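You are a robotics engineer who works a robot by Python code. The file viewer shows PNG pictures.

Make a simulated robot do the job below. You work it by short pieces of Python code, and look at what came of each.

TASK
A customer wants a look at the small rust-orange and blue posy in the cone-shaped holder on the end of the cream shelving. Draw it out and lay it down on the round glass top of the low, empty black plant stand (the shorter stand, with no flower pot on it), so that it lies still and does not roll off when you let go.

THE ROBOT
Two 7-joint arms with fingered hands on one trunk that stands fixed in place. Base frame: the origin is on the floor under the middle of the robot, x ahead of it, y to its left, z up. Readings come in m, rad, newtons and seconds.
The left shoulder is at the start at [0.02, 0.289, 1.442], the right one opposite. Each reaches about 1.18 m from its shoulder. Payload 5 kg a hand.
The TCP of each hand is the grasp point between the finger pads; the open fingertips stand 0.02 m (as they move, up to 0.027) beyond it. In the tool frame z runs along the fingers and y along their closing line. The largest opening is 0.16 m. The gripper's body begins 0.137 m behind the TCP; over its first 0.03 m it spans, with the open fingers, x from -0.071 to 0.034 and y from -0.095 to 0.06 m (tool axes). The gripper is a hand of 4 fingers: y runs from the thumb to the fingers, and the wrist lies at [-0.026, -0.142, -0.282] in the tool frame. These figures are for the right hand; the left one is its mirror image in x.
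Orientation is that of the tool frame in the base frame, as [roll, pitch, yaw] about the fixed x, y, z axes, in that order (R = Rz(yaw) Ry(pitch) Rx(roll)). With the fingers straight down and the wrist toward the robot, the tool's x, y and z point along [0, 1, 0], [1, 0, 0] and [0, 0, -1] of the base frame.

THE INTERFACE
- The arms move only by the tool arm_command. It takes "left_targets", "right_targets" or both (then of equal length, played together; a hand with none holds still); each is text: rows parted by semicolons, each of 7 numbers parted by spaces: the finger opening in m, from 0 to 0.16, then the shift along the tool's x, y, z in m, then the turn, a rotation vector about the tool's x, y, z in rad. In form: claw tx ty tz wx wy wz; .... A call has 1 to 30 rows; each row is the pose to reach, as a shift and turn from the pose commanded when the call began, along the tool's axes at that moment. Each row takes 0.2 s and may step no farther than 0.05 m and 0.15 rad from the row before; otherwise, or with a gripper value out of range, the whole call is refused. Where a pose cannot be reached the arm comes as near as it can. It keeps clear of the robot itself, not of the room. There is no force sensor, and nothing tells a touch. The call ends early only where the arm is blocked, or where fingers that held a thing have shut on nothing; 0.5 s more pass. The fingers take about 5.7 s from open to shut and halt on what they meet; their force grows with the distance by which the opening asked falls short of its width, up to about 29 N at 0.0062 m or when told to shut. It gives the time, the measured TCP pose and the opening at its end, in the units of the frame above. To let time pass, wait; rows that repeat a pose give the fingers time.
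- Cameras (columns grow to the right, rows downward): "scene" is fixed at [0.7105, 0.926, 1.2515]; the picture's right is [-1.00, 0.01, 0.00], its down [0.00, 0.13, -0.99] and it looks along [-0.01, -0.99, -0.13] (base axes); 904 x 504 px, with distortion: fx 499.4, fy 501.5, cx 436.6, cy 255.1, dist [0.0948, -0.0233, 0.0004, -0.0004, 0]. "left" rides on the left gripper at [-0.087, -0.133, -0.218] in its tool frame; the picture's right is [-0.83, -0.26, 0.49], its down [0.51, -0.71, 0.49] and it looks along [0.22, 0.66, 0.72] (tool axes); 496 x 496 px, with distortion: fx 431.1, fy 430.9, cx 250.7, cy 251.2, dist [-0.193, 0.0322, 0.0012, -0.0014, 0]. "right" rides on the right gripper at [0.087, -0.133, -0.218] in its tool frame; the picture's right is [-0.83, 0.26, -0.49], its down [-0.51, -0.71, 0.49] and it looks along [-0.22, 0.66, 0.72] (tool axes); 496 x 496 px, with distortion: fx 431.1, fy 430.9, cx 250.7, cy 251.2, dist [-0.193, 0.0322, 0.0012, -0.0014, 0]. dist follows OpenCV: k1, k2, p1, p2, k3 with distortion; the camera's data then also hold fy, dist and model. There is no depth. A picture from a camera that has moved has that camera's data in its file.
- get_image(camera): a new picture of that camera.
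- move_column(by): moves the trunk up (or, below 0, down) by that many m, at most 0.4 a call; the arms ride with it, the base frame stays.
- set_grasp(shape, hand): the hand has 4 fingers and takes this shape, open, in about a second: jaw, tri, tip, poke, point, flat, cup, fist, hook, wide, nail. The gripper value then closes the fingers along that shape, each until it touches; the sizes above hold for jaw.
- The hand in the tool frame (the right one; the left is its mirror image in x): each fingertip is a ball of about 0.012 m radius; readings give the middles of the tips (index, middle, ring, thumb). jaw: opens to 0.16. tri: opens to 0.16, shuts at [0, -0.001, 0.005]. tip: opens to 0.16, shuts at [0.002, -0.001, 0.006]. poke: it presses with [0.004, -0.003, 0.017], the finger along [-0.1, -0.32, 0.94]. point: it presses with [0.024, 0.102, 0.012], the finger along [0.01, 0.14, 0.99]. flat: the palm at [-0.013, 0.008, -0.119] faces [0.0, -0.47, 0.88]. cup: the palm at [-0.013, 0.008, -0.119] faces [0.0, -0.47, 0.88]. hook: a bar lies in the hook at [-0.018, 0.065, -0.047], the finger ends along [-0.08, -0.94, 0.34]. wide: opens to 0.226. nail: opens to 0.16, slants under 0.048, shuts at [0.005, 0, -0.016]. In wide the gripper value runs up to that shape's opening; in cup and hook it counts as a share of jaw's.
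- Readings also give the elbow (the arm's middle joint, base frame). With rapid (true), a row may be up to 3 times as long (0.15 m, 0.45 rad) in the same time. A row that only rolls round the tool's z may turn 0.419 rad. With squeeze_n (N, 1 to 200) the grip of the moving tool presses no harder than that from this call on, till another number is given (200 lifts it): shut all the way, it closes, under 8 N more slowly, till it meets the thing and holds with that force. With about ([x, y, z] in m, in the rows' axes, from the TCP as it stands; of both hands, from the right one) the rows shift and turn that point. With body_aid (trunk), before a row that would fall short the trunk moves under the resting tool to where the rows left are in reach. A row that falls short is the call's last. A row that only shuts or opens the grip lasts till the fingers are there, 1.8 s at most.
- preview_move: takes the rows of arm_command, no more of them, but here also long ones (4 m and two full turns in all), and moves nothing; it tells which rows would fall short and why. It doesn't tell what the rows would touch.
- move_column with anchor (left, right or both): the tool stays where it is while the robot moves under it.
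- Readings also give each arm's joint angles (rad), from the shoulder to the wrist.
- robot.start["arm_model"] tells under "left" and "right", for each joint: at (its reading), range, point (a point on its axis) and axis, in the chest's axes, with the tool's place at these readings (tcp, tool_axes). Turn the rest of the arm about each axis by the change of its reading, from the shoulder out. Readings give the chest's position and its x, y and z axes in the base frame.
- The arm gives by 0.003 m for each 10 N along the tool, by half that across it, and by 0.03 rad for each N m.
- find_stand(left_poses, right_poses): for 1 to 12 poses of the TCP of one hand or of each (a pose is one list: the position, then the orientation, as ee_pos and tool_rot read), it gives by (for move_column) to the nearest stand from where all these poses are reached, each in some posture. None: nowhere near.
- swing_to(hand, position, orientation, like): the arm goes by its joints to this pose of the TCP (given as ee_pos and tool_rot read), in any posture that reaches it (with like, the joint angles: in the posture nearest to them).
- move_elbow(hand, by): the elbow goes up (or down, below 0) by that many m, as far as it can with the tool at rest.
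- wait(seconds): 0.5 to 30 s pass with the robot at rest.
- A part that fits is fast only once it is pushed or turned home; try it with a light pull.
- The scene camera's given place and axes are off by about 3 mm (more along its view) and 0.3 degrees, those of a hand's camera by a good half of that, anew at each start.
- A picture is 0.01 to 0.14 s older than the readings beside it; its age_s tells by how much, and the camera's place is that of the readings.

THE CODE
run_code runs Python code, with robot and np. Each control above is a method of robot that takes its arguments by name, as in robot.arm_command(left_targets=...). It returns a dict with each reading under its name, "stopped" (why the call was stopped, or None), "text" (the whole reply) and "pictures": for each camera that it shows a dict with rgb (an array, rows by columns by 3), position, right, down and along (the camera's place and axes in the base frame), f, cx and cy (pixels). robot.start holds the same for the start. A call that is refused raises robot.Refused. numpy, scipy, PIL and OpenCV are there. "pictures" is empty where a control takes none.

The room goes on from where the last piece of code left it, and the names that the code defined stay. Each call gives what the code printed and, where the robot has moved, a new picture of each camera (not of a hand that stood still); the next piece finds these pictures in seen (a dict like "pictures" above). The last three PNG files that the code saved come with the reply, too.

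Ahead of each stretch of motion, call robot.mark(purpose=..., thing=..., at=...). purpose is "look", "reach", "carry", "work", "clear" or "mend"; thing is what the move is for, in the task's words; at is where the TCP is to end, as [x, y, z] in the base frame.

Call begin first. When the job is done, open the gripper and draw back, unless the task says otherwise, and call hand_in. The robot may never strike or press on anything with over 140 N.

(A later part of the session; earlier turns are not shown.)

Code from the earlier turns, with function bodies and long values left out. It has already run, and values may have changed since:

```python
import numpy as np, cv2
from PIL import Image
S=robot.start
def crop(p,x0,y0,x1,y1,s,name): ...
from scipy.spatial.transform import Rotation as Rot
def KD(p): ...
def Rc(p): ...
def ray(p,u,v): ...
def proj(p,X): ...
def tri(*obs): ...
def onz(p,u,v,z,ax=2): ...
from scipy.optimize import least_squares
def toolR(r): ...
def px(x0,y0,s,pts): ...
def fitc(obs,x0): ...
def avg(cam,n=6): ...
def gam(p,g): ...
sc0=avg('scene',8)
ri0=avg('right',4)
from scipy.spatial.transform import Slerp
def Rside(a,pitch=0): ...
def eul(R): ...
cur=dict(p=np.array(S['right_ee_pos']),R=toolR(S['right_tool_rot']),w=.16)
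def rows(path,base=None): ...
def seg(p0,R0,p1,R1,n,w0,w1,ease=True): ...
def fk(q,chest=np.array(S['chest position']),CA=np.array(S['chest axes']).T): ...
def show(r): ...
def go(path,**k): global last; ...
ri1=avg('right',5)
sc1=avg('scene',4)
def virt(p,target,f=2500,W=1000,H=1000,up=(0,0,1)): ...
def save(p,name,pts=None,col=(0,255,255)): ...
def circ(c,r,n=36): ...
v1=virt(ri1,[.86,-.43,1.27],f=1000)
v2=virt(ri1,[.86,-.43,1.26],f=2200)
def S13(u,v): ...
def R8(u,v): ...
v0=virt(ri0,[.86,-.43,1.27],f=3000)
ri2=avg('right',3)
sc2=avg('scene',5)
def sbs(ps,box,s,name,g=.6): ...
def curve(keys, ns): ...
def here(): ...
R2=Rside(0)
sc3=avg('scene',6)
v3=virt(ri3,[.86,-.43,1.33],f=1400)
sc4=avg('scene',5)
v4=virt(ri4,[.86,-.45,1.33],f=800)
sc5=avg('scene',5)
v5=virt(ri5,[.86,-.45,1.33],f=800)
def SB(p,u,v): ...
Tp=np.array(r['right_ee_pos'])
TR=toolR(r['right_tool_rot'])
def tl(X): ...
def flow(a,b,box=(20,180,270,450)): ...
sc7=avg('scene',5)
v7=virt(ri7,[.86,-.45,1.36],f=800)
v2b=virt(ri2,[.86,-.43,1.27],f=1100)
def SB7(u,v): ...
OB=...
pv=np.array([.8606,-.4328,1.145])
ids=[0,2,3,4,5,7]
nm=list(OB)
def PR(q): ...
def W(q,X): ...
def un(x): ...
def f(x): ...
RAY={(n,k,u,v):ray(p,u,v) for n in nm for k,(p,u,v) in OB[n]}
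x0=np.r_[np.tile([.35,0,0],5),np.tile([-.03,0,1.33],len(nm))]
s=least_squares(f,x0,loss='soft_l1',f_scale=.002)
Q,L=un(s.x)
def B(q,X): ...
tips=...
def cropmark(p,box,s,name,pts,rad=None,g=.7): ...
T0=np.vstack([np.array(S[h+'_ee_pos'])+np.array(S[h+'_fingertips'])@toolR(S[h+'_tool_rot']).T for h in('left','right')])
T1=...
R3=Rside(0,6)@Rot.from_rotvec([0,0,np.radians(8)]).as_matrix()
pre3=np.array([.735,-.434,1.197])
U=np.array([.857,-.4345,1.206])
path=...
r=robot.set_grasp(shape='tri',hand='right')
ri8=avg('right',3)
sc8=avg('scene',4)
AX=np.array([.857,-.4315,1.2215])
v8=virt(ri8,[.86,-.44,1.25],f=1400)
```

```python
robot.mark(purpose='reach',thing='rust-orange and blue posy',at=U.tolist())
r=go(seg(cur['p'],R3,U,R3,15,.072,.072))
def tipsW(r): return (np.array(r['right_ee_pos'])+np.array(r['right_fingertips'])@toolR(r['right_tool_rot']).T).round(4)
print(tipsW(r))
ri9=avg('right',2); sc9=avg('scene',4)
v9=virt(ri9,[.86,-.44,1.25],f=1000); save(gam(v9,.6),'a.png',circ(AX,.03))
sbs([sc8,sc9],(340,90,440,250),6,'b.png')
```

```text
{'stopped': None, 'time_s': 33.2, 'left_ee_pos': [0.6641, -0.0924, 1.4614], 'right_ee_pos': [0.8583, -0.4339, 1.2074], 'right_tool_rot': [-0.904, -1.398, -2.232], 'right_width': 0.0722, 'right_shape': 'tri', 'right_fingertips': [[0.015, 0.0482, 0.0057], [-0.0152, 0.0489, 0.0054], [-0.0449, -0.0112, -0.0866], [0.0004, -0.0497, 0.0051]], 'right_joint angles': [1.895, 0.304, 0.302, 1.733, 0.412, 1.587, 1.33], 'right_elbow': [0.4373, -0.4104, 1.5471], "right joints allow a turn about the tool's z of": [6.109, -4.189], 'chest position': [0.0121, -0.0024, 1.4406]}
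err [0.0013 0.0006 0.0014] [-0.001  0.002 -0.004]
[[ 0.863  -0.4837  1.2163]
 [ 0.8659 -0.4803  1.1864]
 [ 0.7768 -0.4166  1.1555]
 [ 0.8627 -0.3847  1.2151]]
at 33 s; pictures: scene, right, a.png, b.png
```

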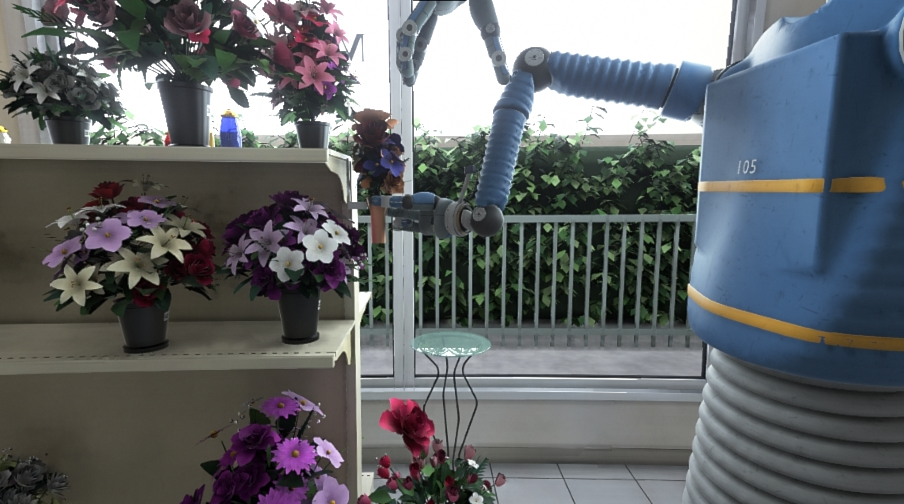

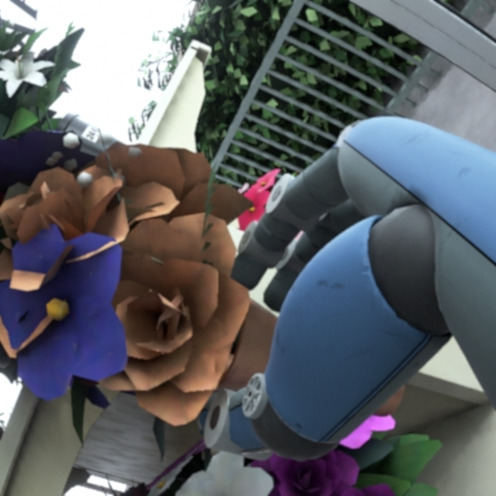

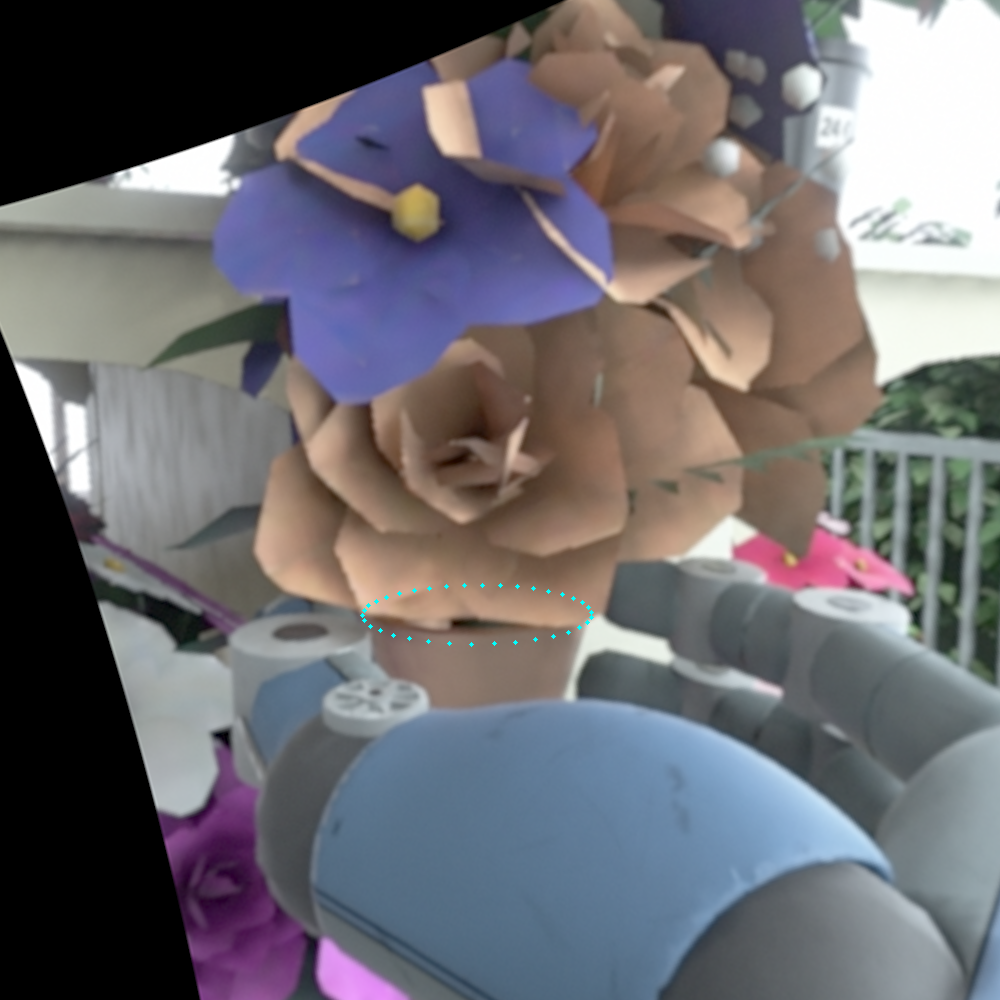

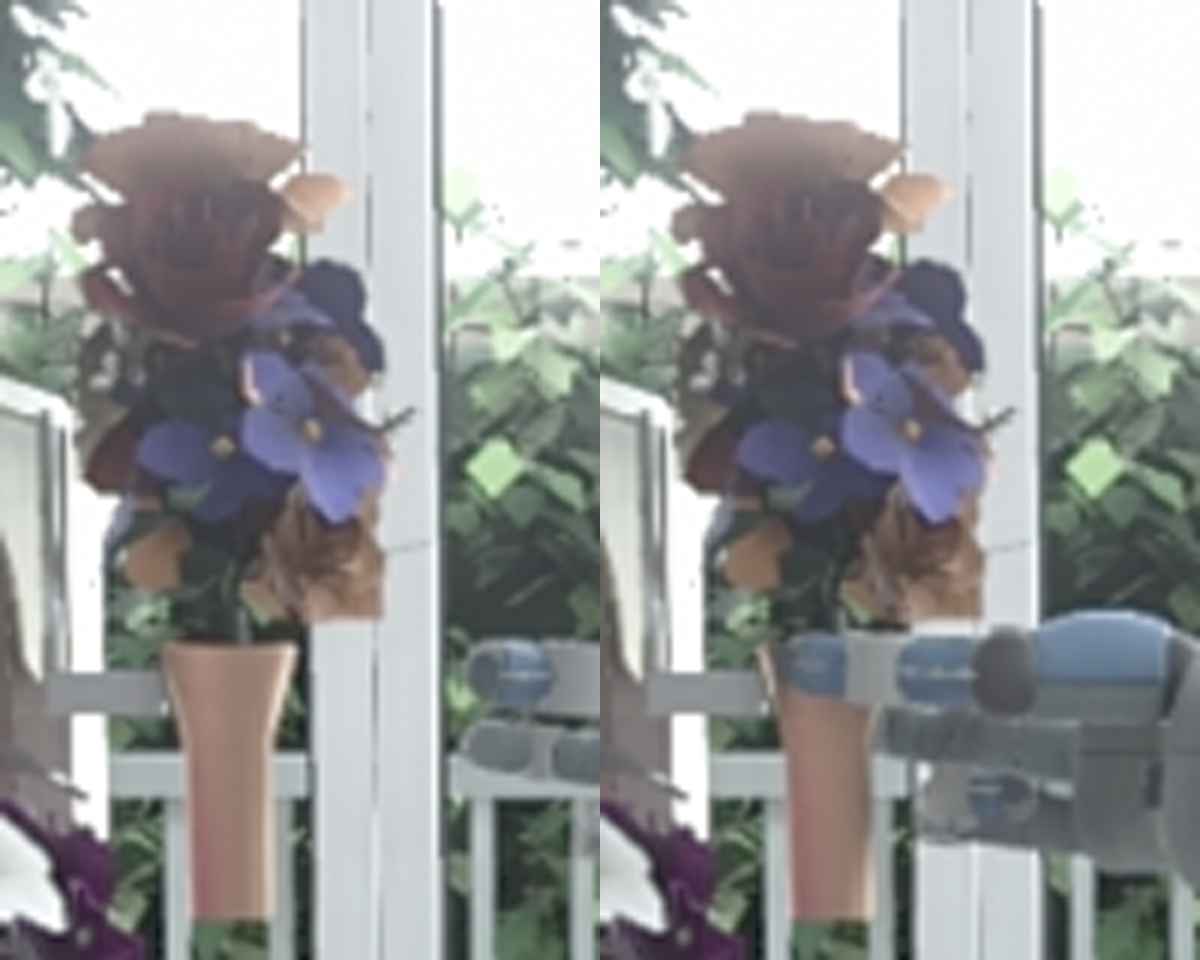

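```python
robot.mark(purpose='reach',thing='rust-orange and blue posy',at=[.857,-.4335,1.26])
r=go(seg(cur['p'],R3,U+[0,0,.024],R3,4,.072,.072))
print(tipsW(r))
ri10=avg('right',2); sc10=avg('scene',4)
v10=virt(ri10,[.86,-.44,1.27],f=1000); save(gam(v10,.6),'a.png',circ(AX,.03))
sbs([sc9,sc10],(340,90,440,250),6,'b.png')
```

```text
{'stopped': None, 'time_s': 34.3, 'left_ee_pos': [0.664, -0.0924, 1.4616], 'right_ee_pos': [0.8574, -0.4339, 1.2295], 'right_tool_rot': [-0.932, -1.397, -2.203], 'right_width': 0.0724, 'right_shape': 'tri', 'right_fingertips': [[0.015, 0.0482, 0.0057], [-0.0152, 0.0489, 0.0054], [-0.0449, -0.0112, -0.0866], [0.0004, -0.0497, 0.0051]], 'right_joint angles': [1.948, 0.314, 0.304, 1.772, 0.421, 1.578, 1.311], 'right_elbow': [0.4299, -0.4184, 1.5698], "right joints allow a turn about the tool's z of": [6.283, -4.189], 'chest position': [0.0122, -0.0023, 1.4406]}
err [ 0.0004  0.0006 -0.0005] [-0.001 -0.001  0.   ]
[[ 0.8622 -0.4837  1.2382]
 [ 0.865  -0.4802  1.2083]
 [ 0.7757 -0.4165  1.1779]
 [ 0.8617 -0.3847  1.2373]]
at 34 s; pictures: scene, right, a.png, b.png
```

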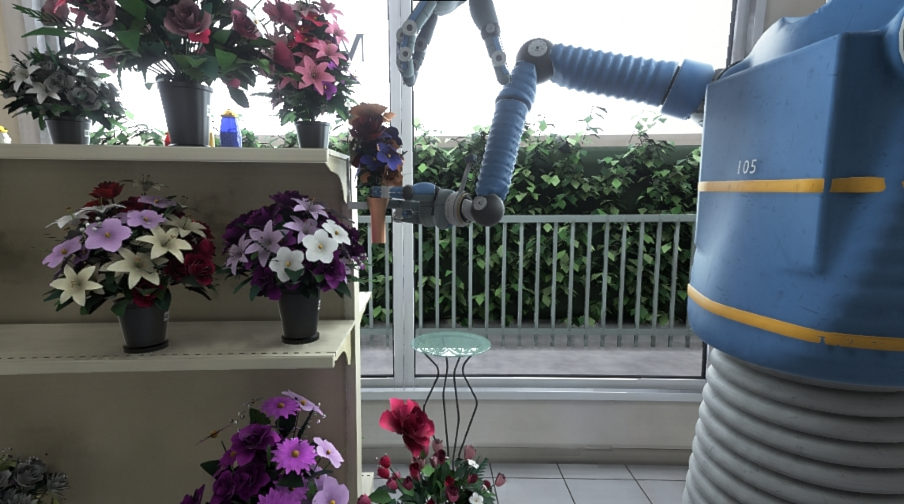

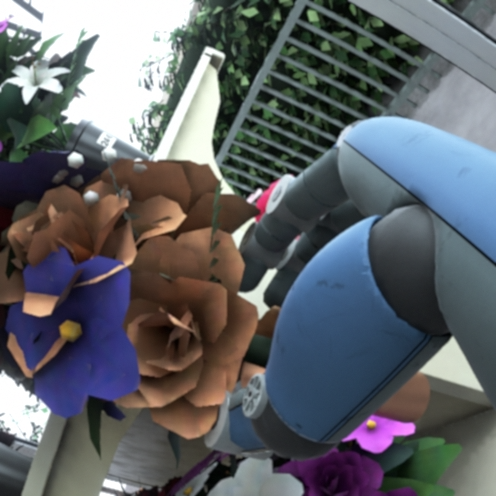

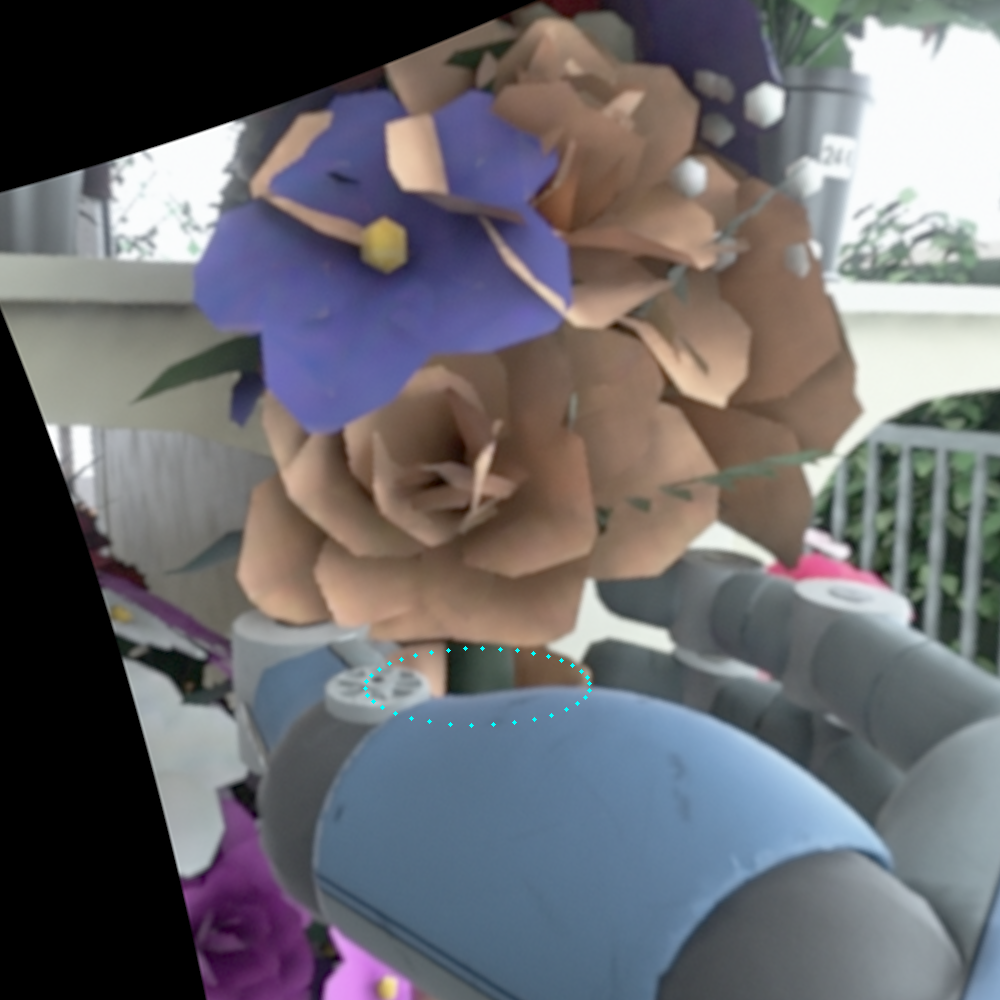

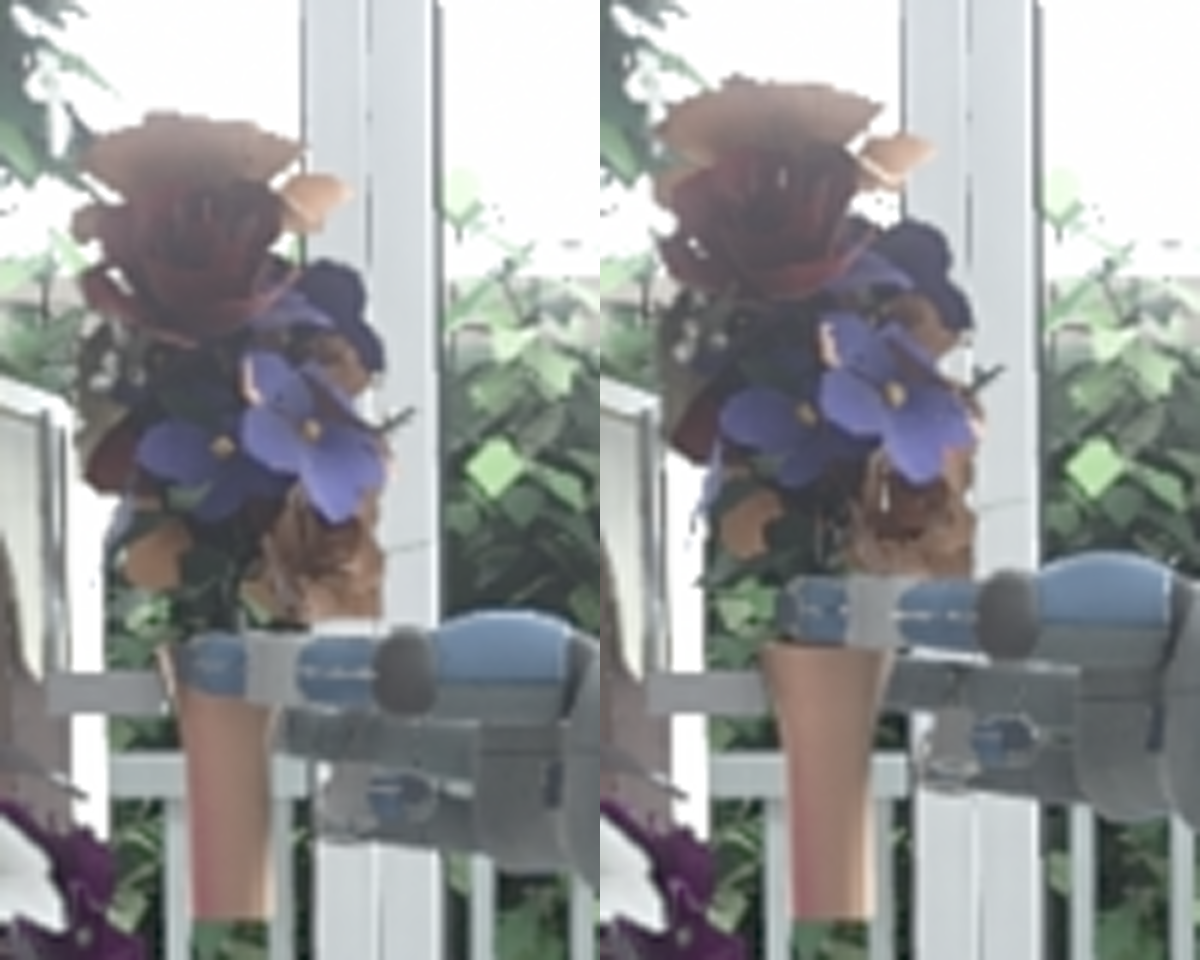

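```python
r=go(seg(cur['p'],R3,U+[.001,.0015,.055],R3,5,.072,.072))
print(tipsW(r))
ri11=avg('right',2); sc11=avg('scene',4)
v11=virt(ri11,[.86,-.44,1.29],f=1000); save(gam(v11,.6),'a.png',circ(AX,.03))
sbs([sc10,sc11],(340,80,440,250),6,'b.png')
```

```text
{'stopped': None, 'time_s': 35.9, 'left_ee_pos': [0.6641, -0.0924, 1.4615], 'right_ee_pos': [0.8576, -0.4331, 1.2602], 'right_tool_rot': [-0.932, -1.397, -2.203], 'right_width': 0.0723, 'right_shape': 'tri', 'right_fingertips': [[0.0156, 0.0474, 0.0065], [-0.0152, 0.0489, 0.0054], [-0.0449, -0.0112, -0.0866], [0.0004, -0.0497, 0.0051]], 'right_joint angles': [2.011, 0.325, 0.307, 1.806, 0.433, 1.564, 1.283], 'right_elbow': [0.4188, -0.4228, 1.5946], "right joints allow a turn about the tool's z of": [6.283, -4.363], 'chest position': [0.0121, -0.0024, 1.4406]}
err [-0.0004 -0.0001 -0.0008] [-0.001 -0.001  0.   ]
[[ 0.8631 -0.4822  1.2697]
 [ 0.8652 -0.4794  1.239 ]
 [ 0.7759 -0.4157  1.2086]
 [ 0.8619 -0.3839  1.268 ]]
at 36 s; pictures: scene, right, a.png, b.png
```

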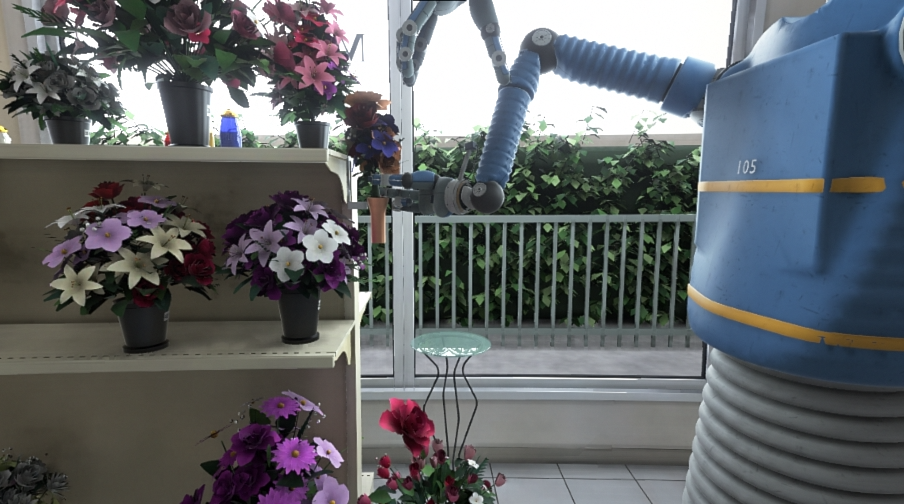

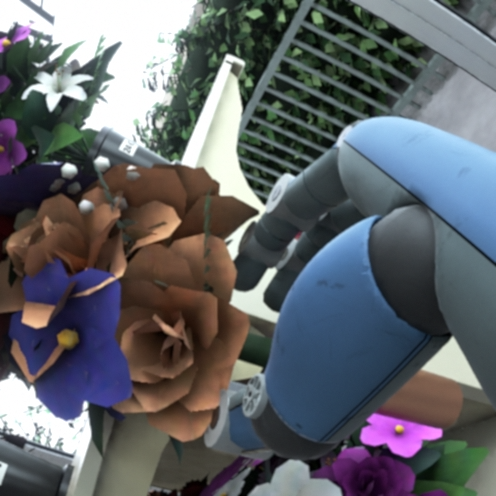

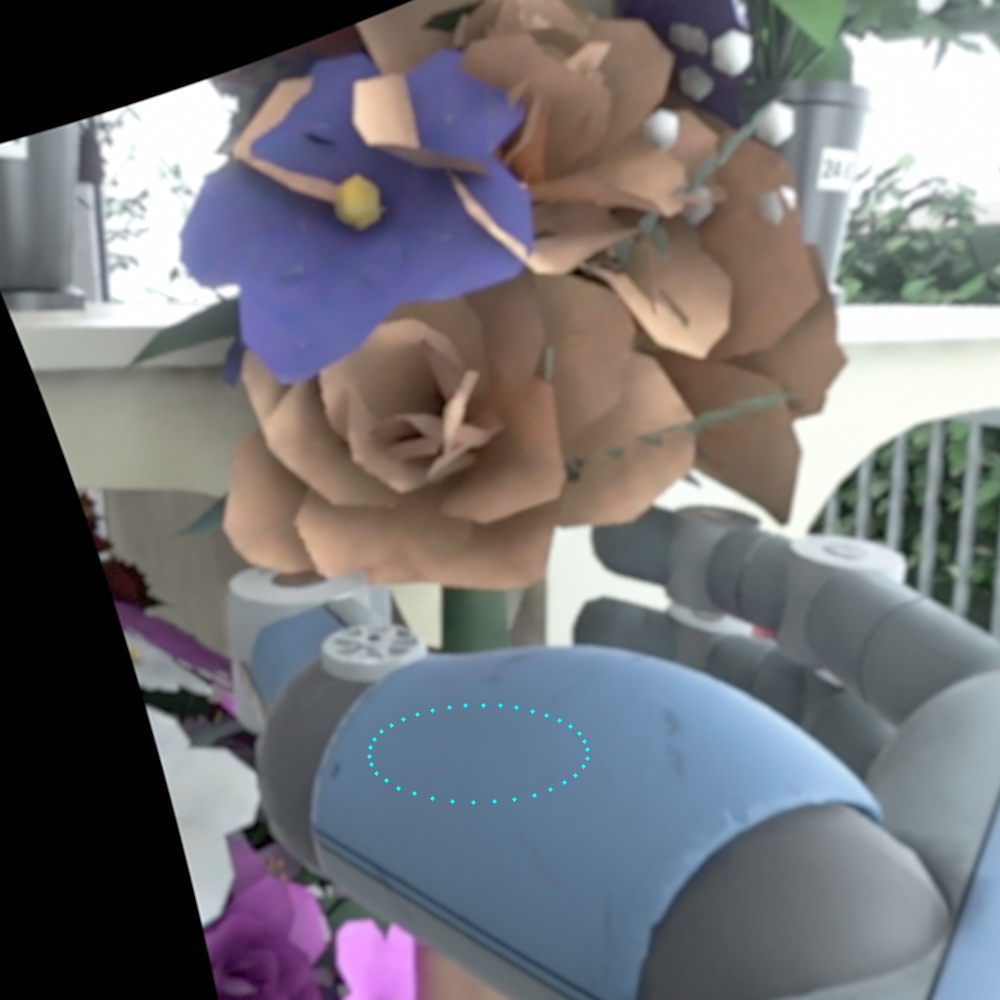

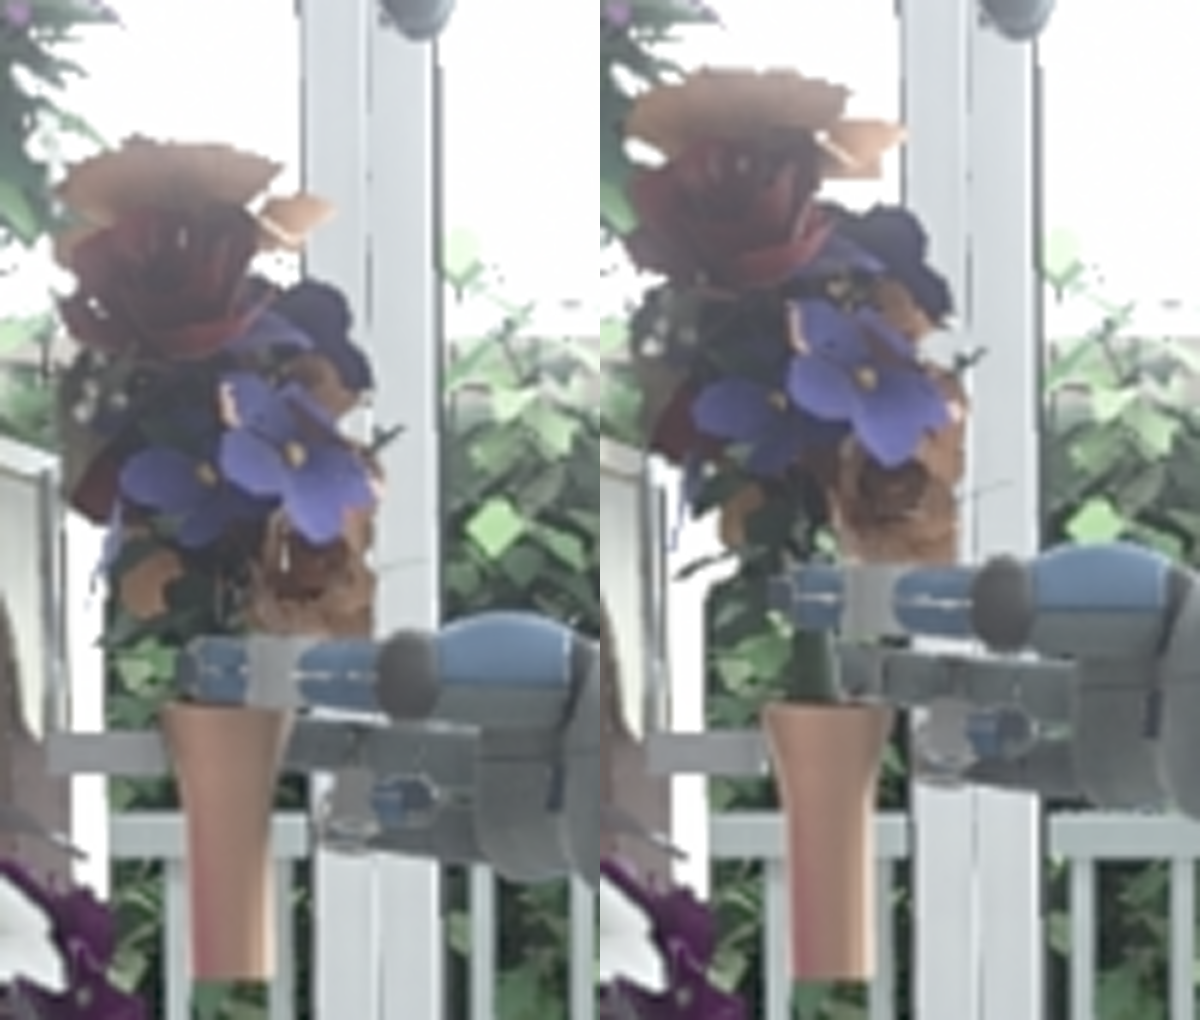

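```python
print(onz(v11,476-6,620,.865,0))
R4=Rside(0,1)@Rot.from_rotvec([0,0,np.radians(4)]).as_matrix()
G2=np.array([.8665,-.433,1.261])
robot.mark(purpose='reach',thing='rust-orange and blue posy',at=G2.tolist())
r=go(seg(cur['p'],R3,G2,R4,4,0,0)+[(0,G2,R4)],squeeze_n=20)
print(tipsW(r))
ri12=avg('right',2); sc12=avg('scene',4)
v12=virt(ri12,[.86,-.44,1.29],f=1000); save(gam(v12,.6),'a.png',circ(AX,.03))
sbs([sc11,sc12],(340,80,440,250),6,'b.png')
print(robot.preview_move(right_targets='0 0 0 0 0 0 0')['text'])
```

```text
[ 0.865  -0.4333  1.2559]
{'stopped': None, 'time_s': 37.6, 'left_ee_pos': [0.6643, -0.0927, 1.4614], 'right_ee_pos': [0.8669, -0.4357, 1.2586], 'right_tool_rot': [-1.288, -1.482, -1.856], 'right_width': 0.0385, 'right_shape': 'tri', 'right_fingertips': [[0.0148, 0.0362, 0.0074], [-0.0155, 0.0269, 0.0063], [-0.0449, -0.0112, -0.0866], [-0.0009, -0.0333, 0.0047]], 'right_joint angles': [2.037, 0.311, 0.29, 1.799, 0.469, 1.51, 1.19], 'right_elbow': [0.4191, -0.4137, 1.605], "right joints allow a turn about the tool's z of": [6.283, -4.538], 'chest position': [0.0114, -0.004, 1.4408]}
err [ 0.0004 -0.0027 -0.0024] [-0.003  0.008  0.015]
[[ 0.8739 -0.4731  1.2704]
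 [ 0.8735 -0.4612  1.241 ]
 [ 0.7815 -0.4204  1.2127]
 [ 0.8717 -0.4025  1.2607]]
every row is in reach
right fingertips at the last pose, as now bent (base frame): [[0.874, -0.47, 1.274], [0.873, -0.458, 1.244], [0.781, -0.419, 1.216], [0.872, -0.401, 1.264]]
at 38 s; pictures: scene, right, a.png, b.png
```

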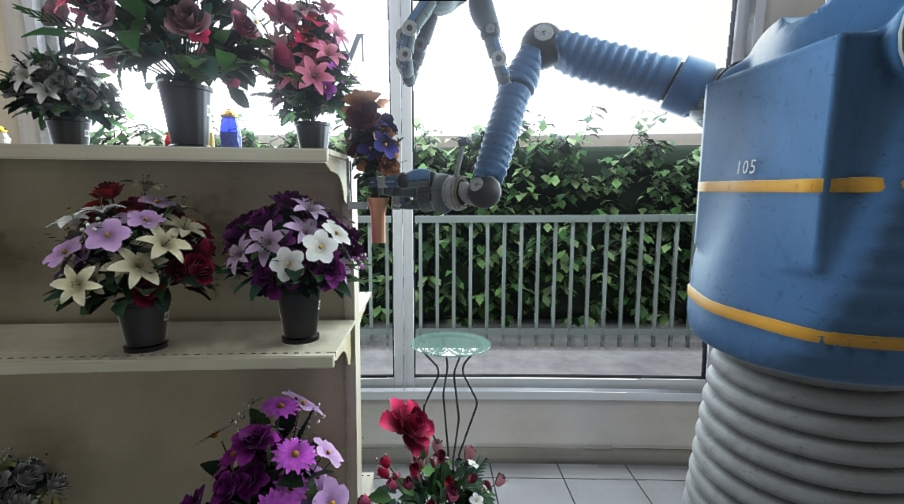

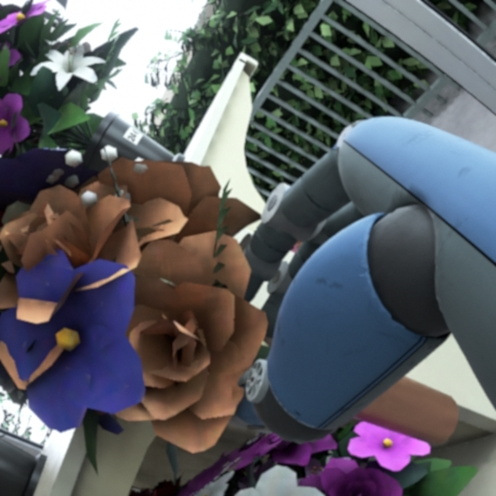

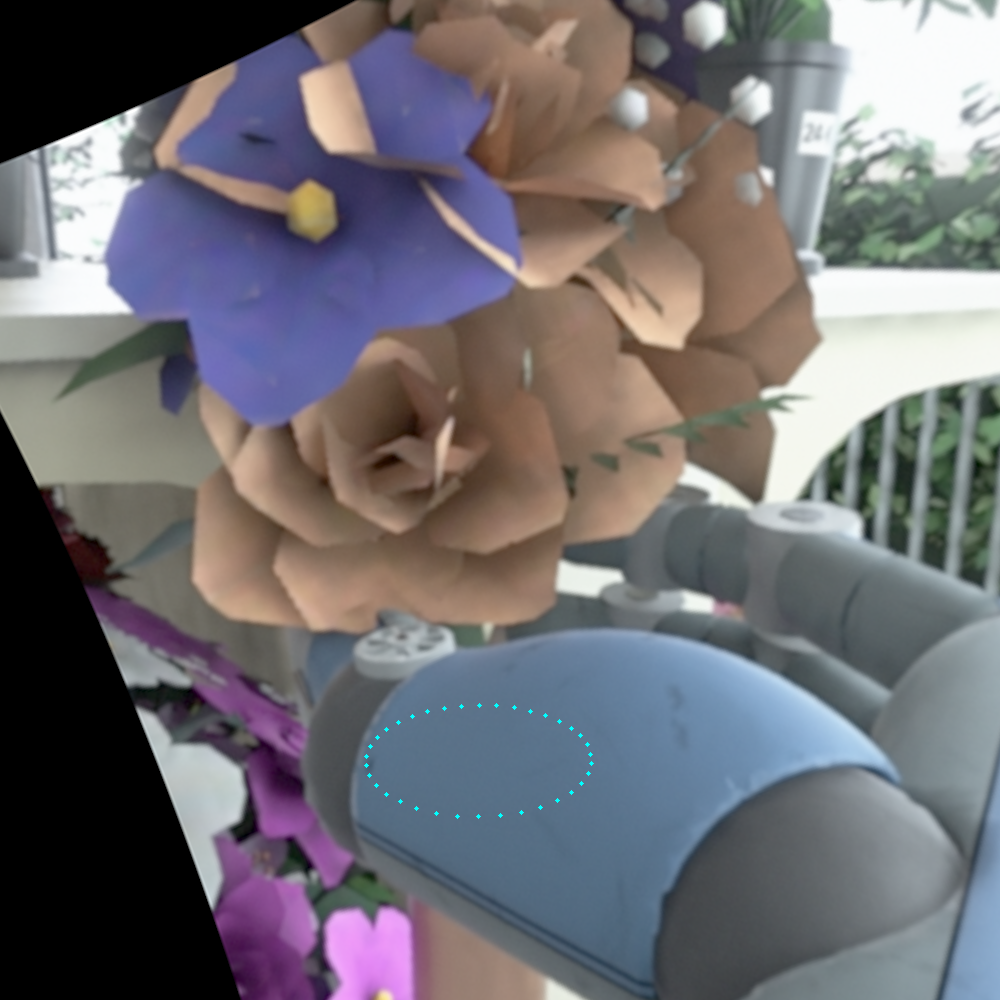

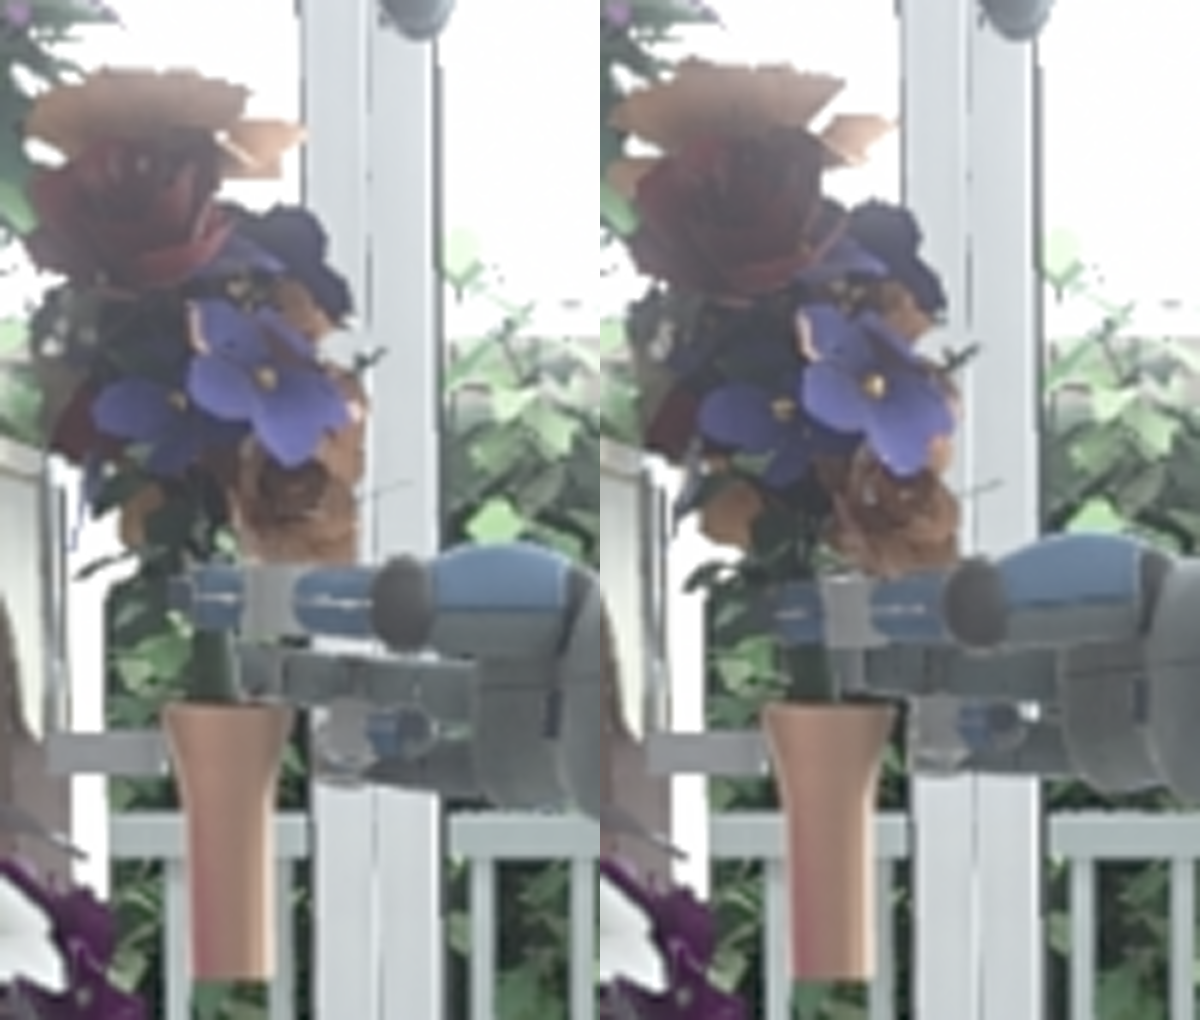

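```python
G3=np.array([.866,-.433,1.261])
robot.mark(purpose='mend',thing='rust-orange and blue posy',at=G3.tolist())
r=go(seg(cur['p'],R4,G3,R3,3,0,0)+[(0,G3,R3)])
print(tipsW(r))
ri13=avg('right',2); sc13=avg('scene',4)
v13=virt(ri13,[.86,-.44,1.29],f=1000); save(gam(v13,.6),'a.png',circ(AX,.03))
sbs([sc12,sc13],(340,80,440,250),6,'b.png')
print(robot.preview_move(right_targets='0 0 0 0 0 0 0')['text'])
```

```text
{'stopped': None, 'time_s': 39.1, 'left_ee_pos': [0.6643, -0.0927, 1.4612], 'right_ee_pos': [0.8671, -0.4324, 1.2602], 'right_tool_rot': [-0.933, -1.389, -2.197], 'right_width': 0.0161, 'right_shape': 'tri', 'right_fingertips': [[0.0155, 0.0145, 0.0073], [-0.0154, 0.0117, 0.0057], [-0.0449, -0.0112, -0.0866], [-0.0012, -0.0332, 0.0048]], 'right_joint angles': [2.004, 0.326, 0.311, 1.784, 0.426, 1.548, 1.283], 'right_elbow': [0.4218, -0.4211, 1.5918], "right joints allow a turn about the tool's z of": [6.283, -4.363], 'chest position': [0.0118, -0.0035, 1.4408]}
err [ 0.0011  0.0006 -0.0008] [0.004 0.003 0.007]
[[ 0.873  -0.449   1.2741]
 [ 0.8746 -0.4417  1.244 ]
 [ 0.7855 -0.4151  1.2083]
 [ 0.8714 -0.3994  1.2644]]
every row is in reach
right fingertips at the last pose, as now bent (base frame): [[0.872, -0.45, 1.275], [0.874, -0.443, 1.246], [0.785, -0.416, 1.21], [0.871, -0.401, 1.266]]
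at 39 s; pictures: scene, right, a.png, b.png
```

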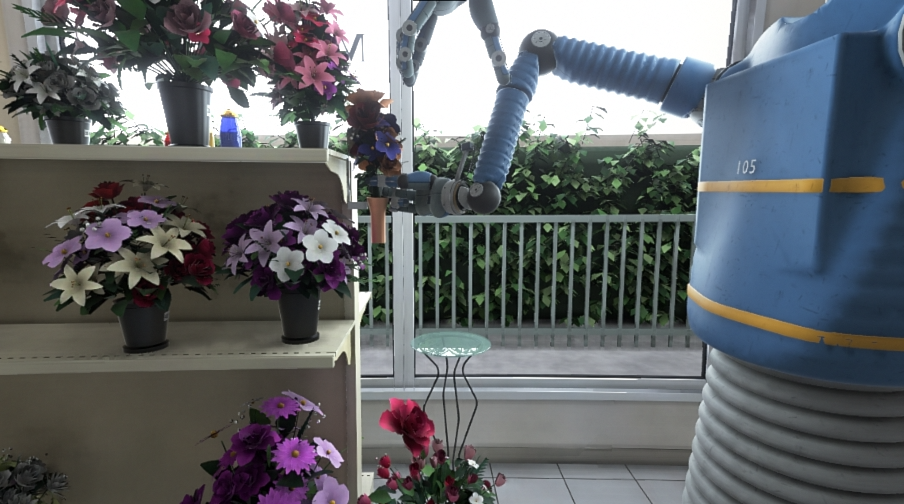

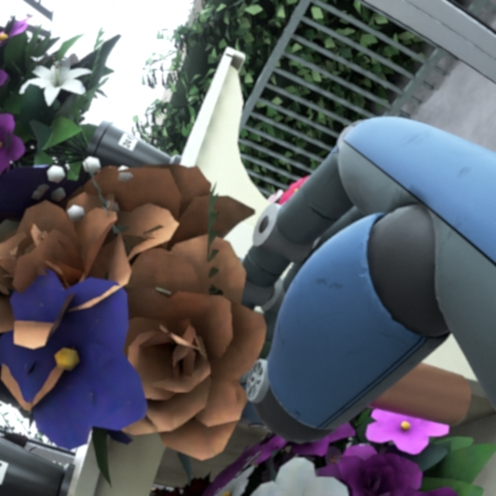

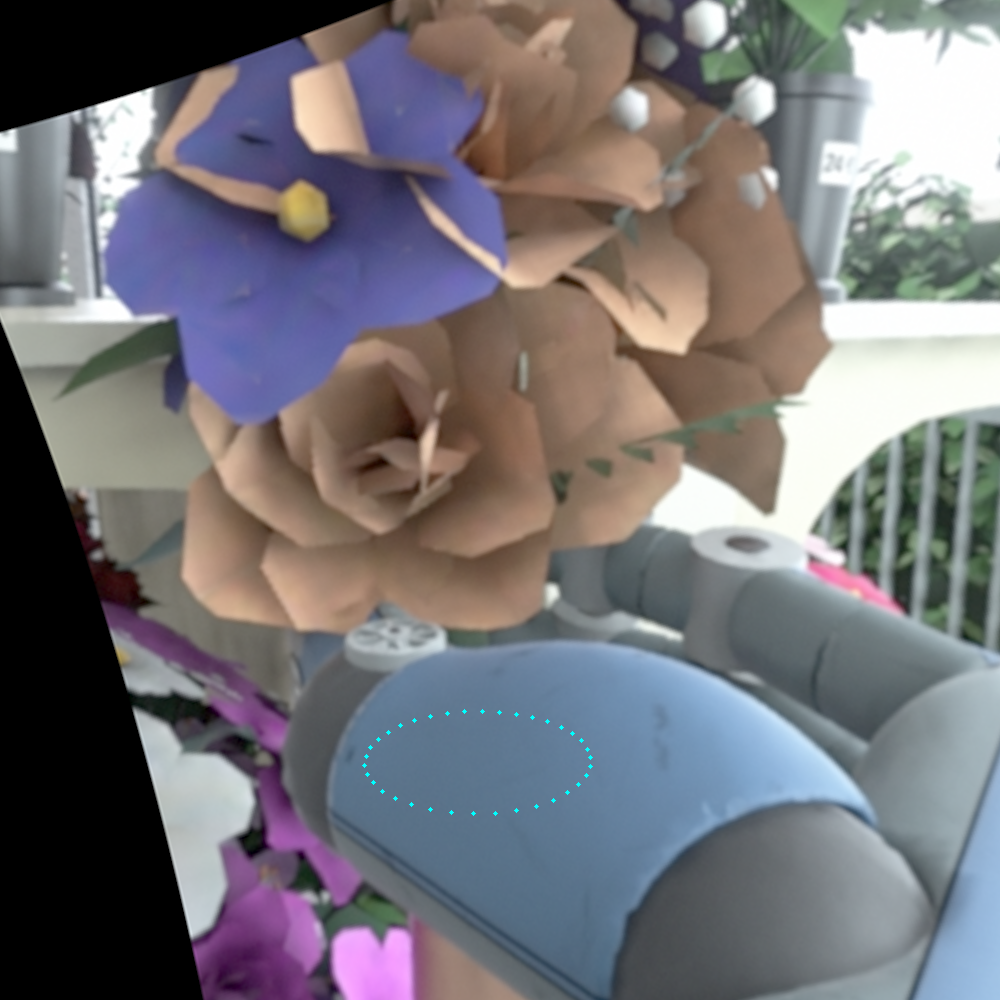

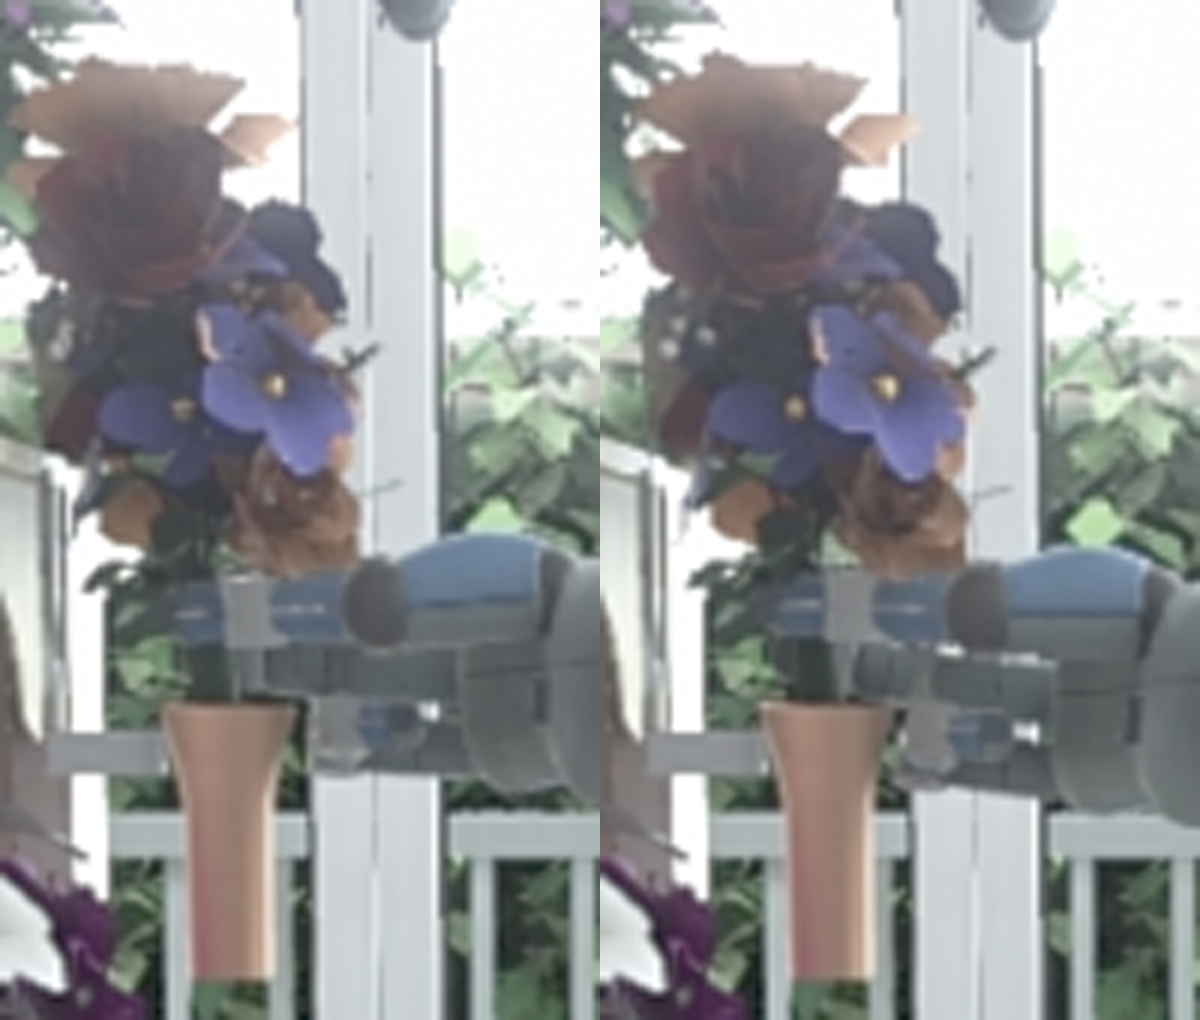

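```python
def scc(p):
    q=dict(p); q['cx']=p['cx']-1.3; q['cy']=p['cy']-1.0; return q
def SB8(p,u,v,y0=80): return (p,340+(u%600)/6-.5,y0+v/6-.5)
def fitpose(obs,x0,extra=None):
    RS=[(L[n],*ray(*o)) for n,o in obs]
    def f(x):
        R=Rot.from_rotvec(x[3:]).as_matrix(); e=[]
        for X,o,d in RS:
            Y=x[:3]+R@(X-[0,0,1.22])-o; e+=list(Y-d*(d@Y))
        if extra: e+=extra(x[:3],R)
        return e
    s=least_squares(f,x0); return s.x[:3],Rot.from_rotvec(s.x[3:]).as_matrix(),np.abs(s.fun).max()
def tube(t,R):
    X=t+R[:,2]*(1.167-t[2])/R[2,2]; return list(.5*(X[:2]-[.8606,-.4328]))
for nme,ob in[('11',[('E1',(v11,358,202)),('W2',(v11,775,122)),('W3',(v11,732,52)),('W4',(v11,660,128)),('E1',SB8(sc11,266,378)),('E2',SB8(sc11,177,402))]),
 ('13',[('E1',(v13,305,211)),('W2',(v13,755,100)),('W3',(v13,705,25)),('W4',(v13,630,106)),('E1',SB8(sc13,887,385)),('E2',SB8(sc13,795,406))])]:
    t,R,e=fitpose(ob,np.r_[.865,-.43,1.26,0,0,.2],tube); print(nme,t.round(4),R[:,2].round(3),np.degrees(Rot.from_matrix(R).as_rotvec()).round(1),e)
crop(gam(ri13,.5),215,270,305,420,7,'a.png')
crop(gam(ri11,.5),215,270,305,420,7,'b.png')
sbs([sc11,sc13],(360,165,400,205),16,'c.png',.5)
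```

```text
11 [ 0.8681 -0.4353  1.2652] [ 0.078 -0.019  0.997] [1.4 4.4 7.1] 0.001124802435526387
13 [ 0.8657 -0.426   1.2648] [0.043 0.062 0.997] [-3.3  2.8 12.4] 0.0018337177832122818
at 39 s; pictures: a.png, b.png, c.png
```

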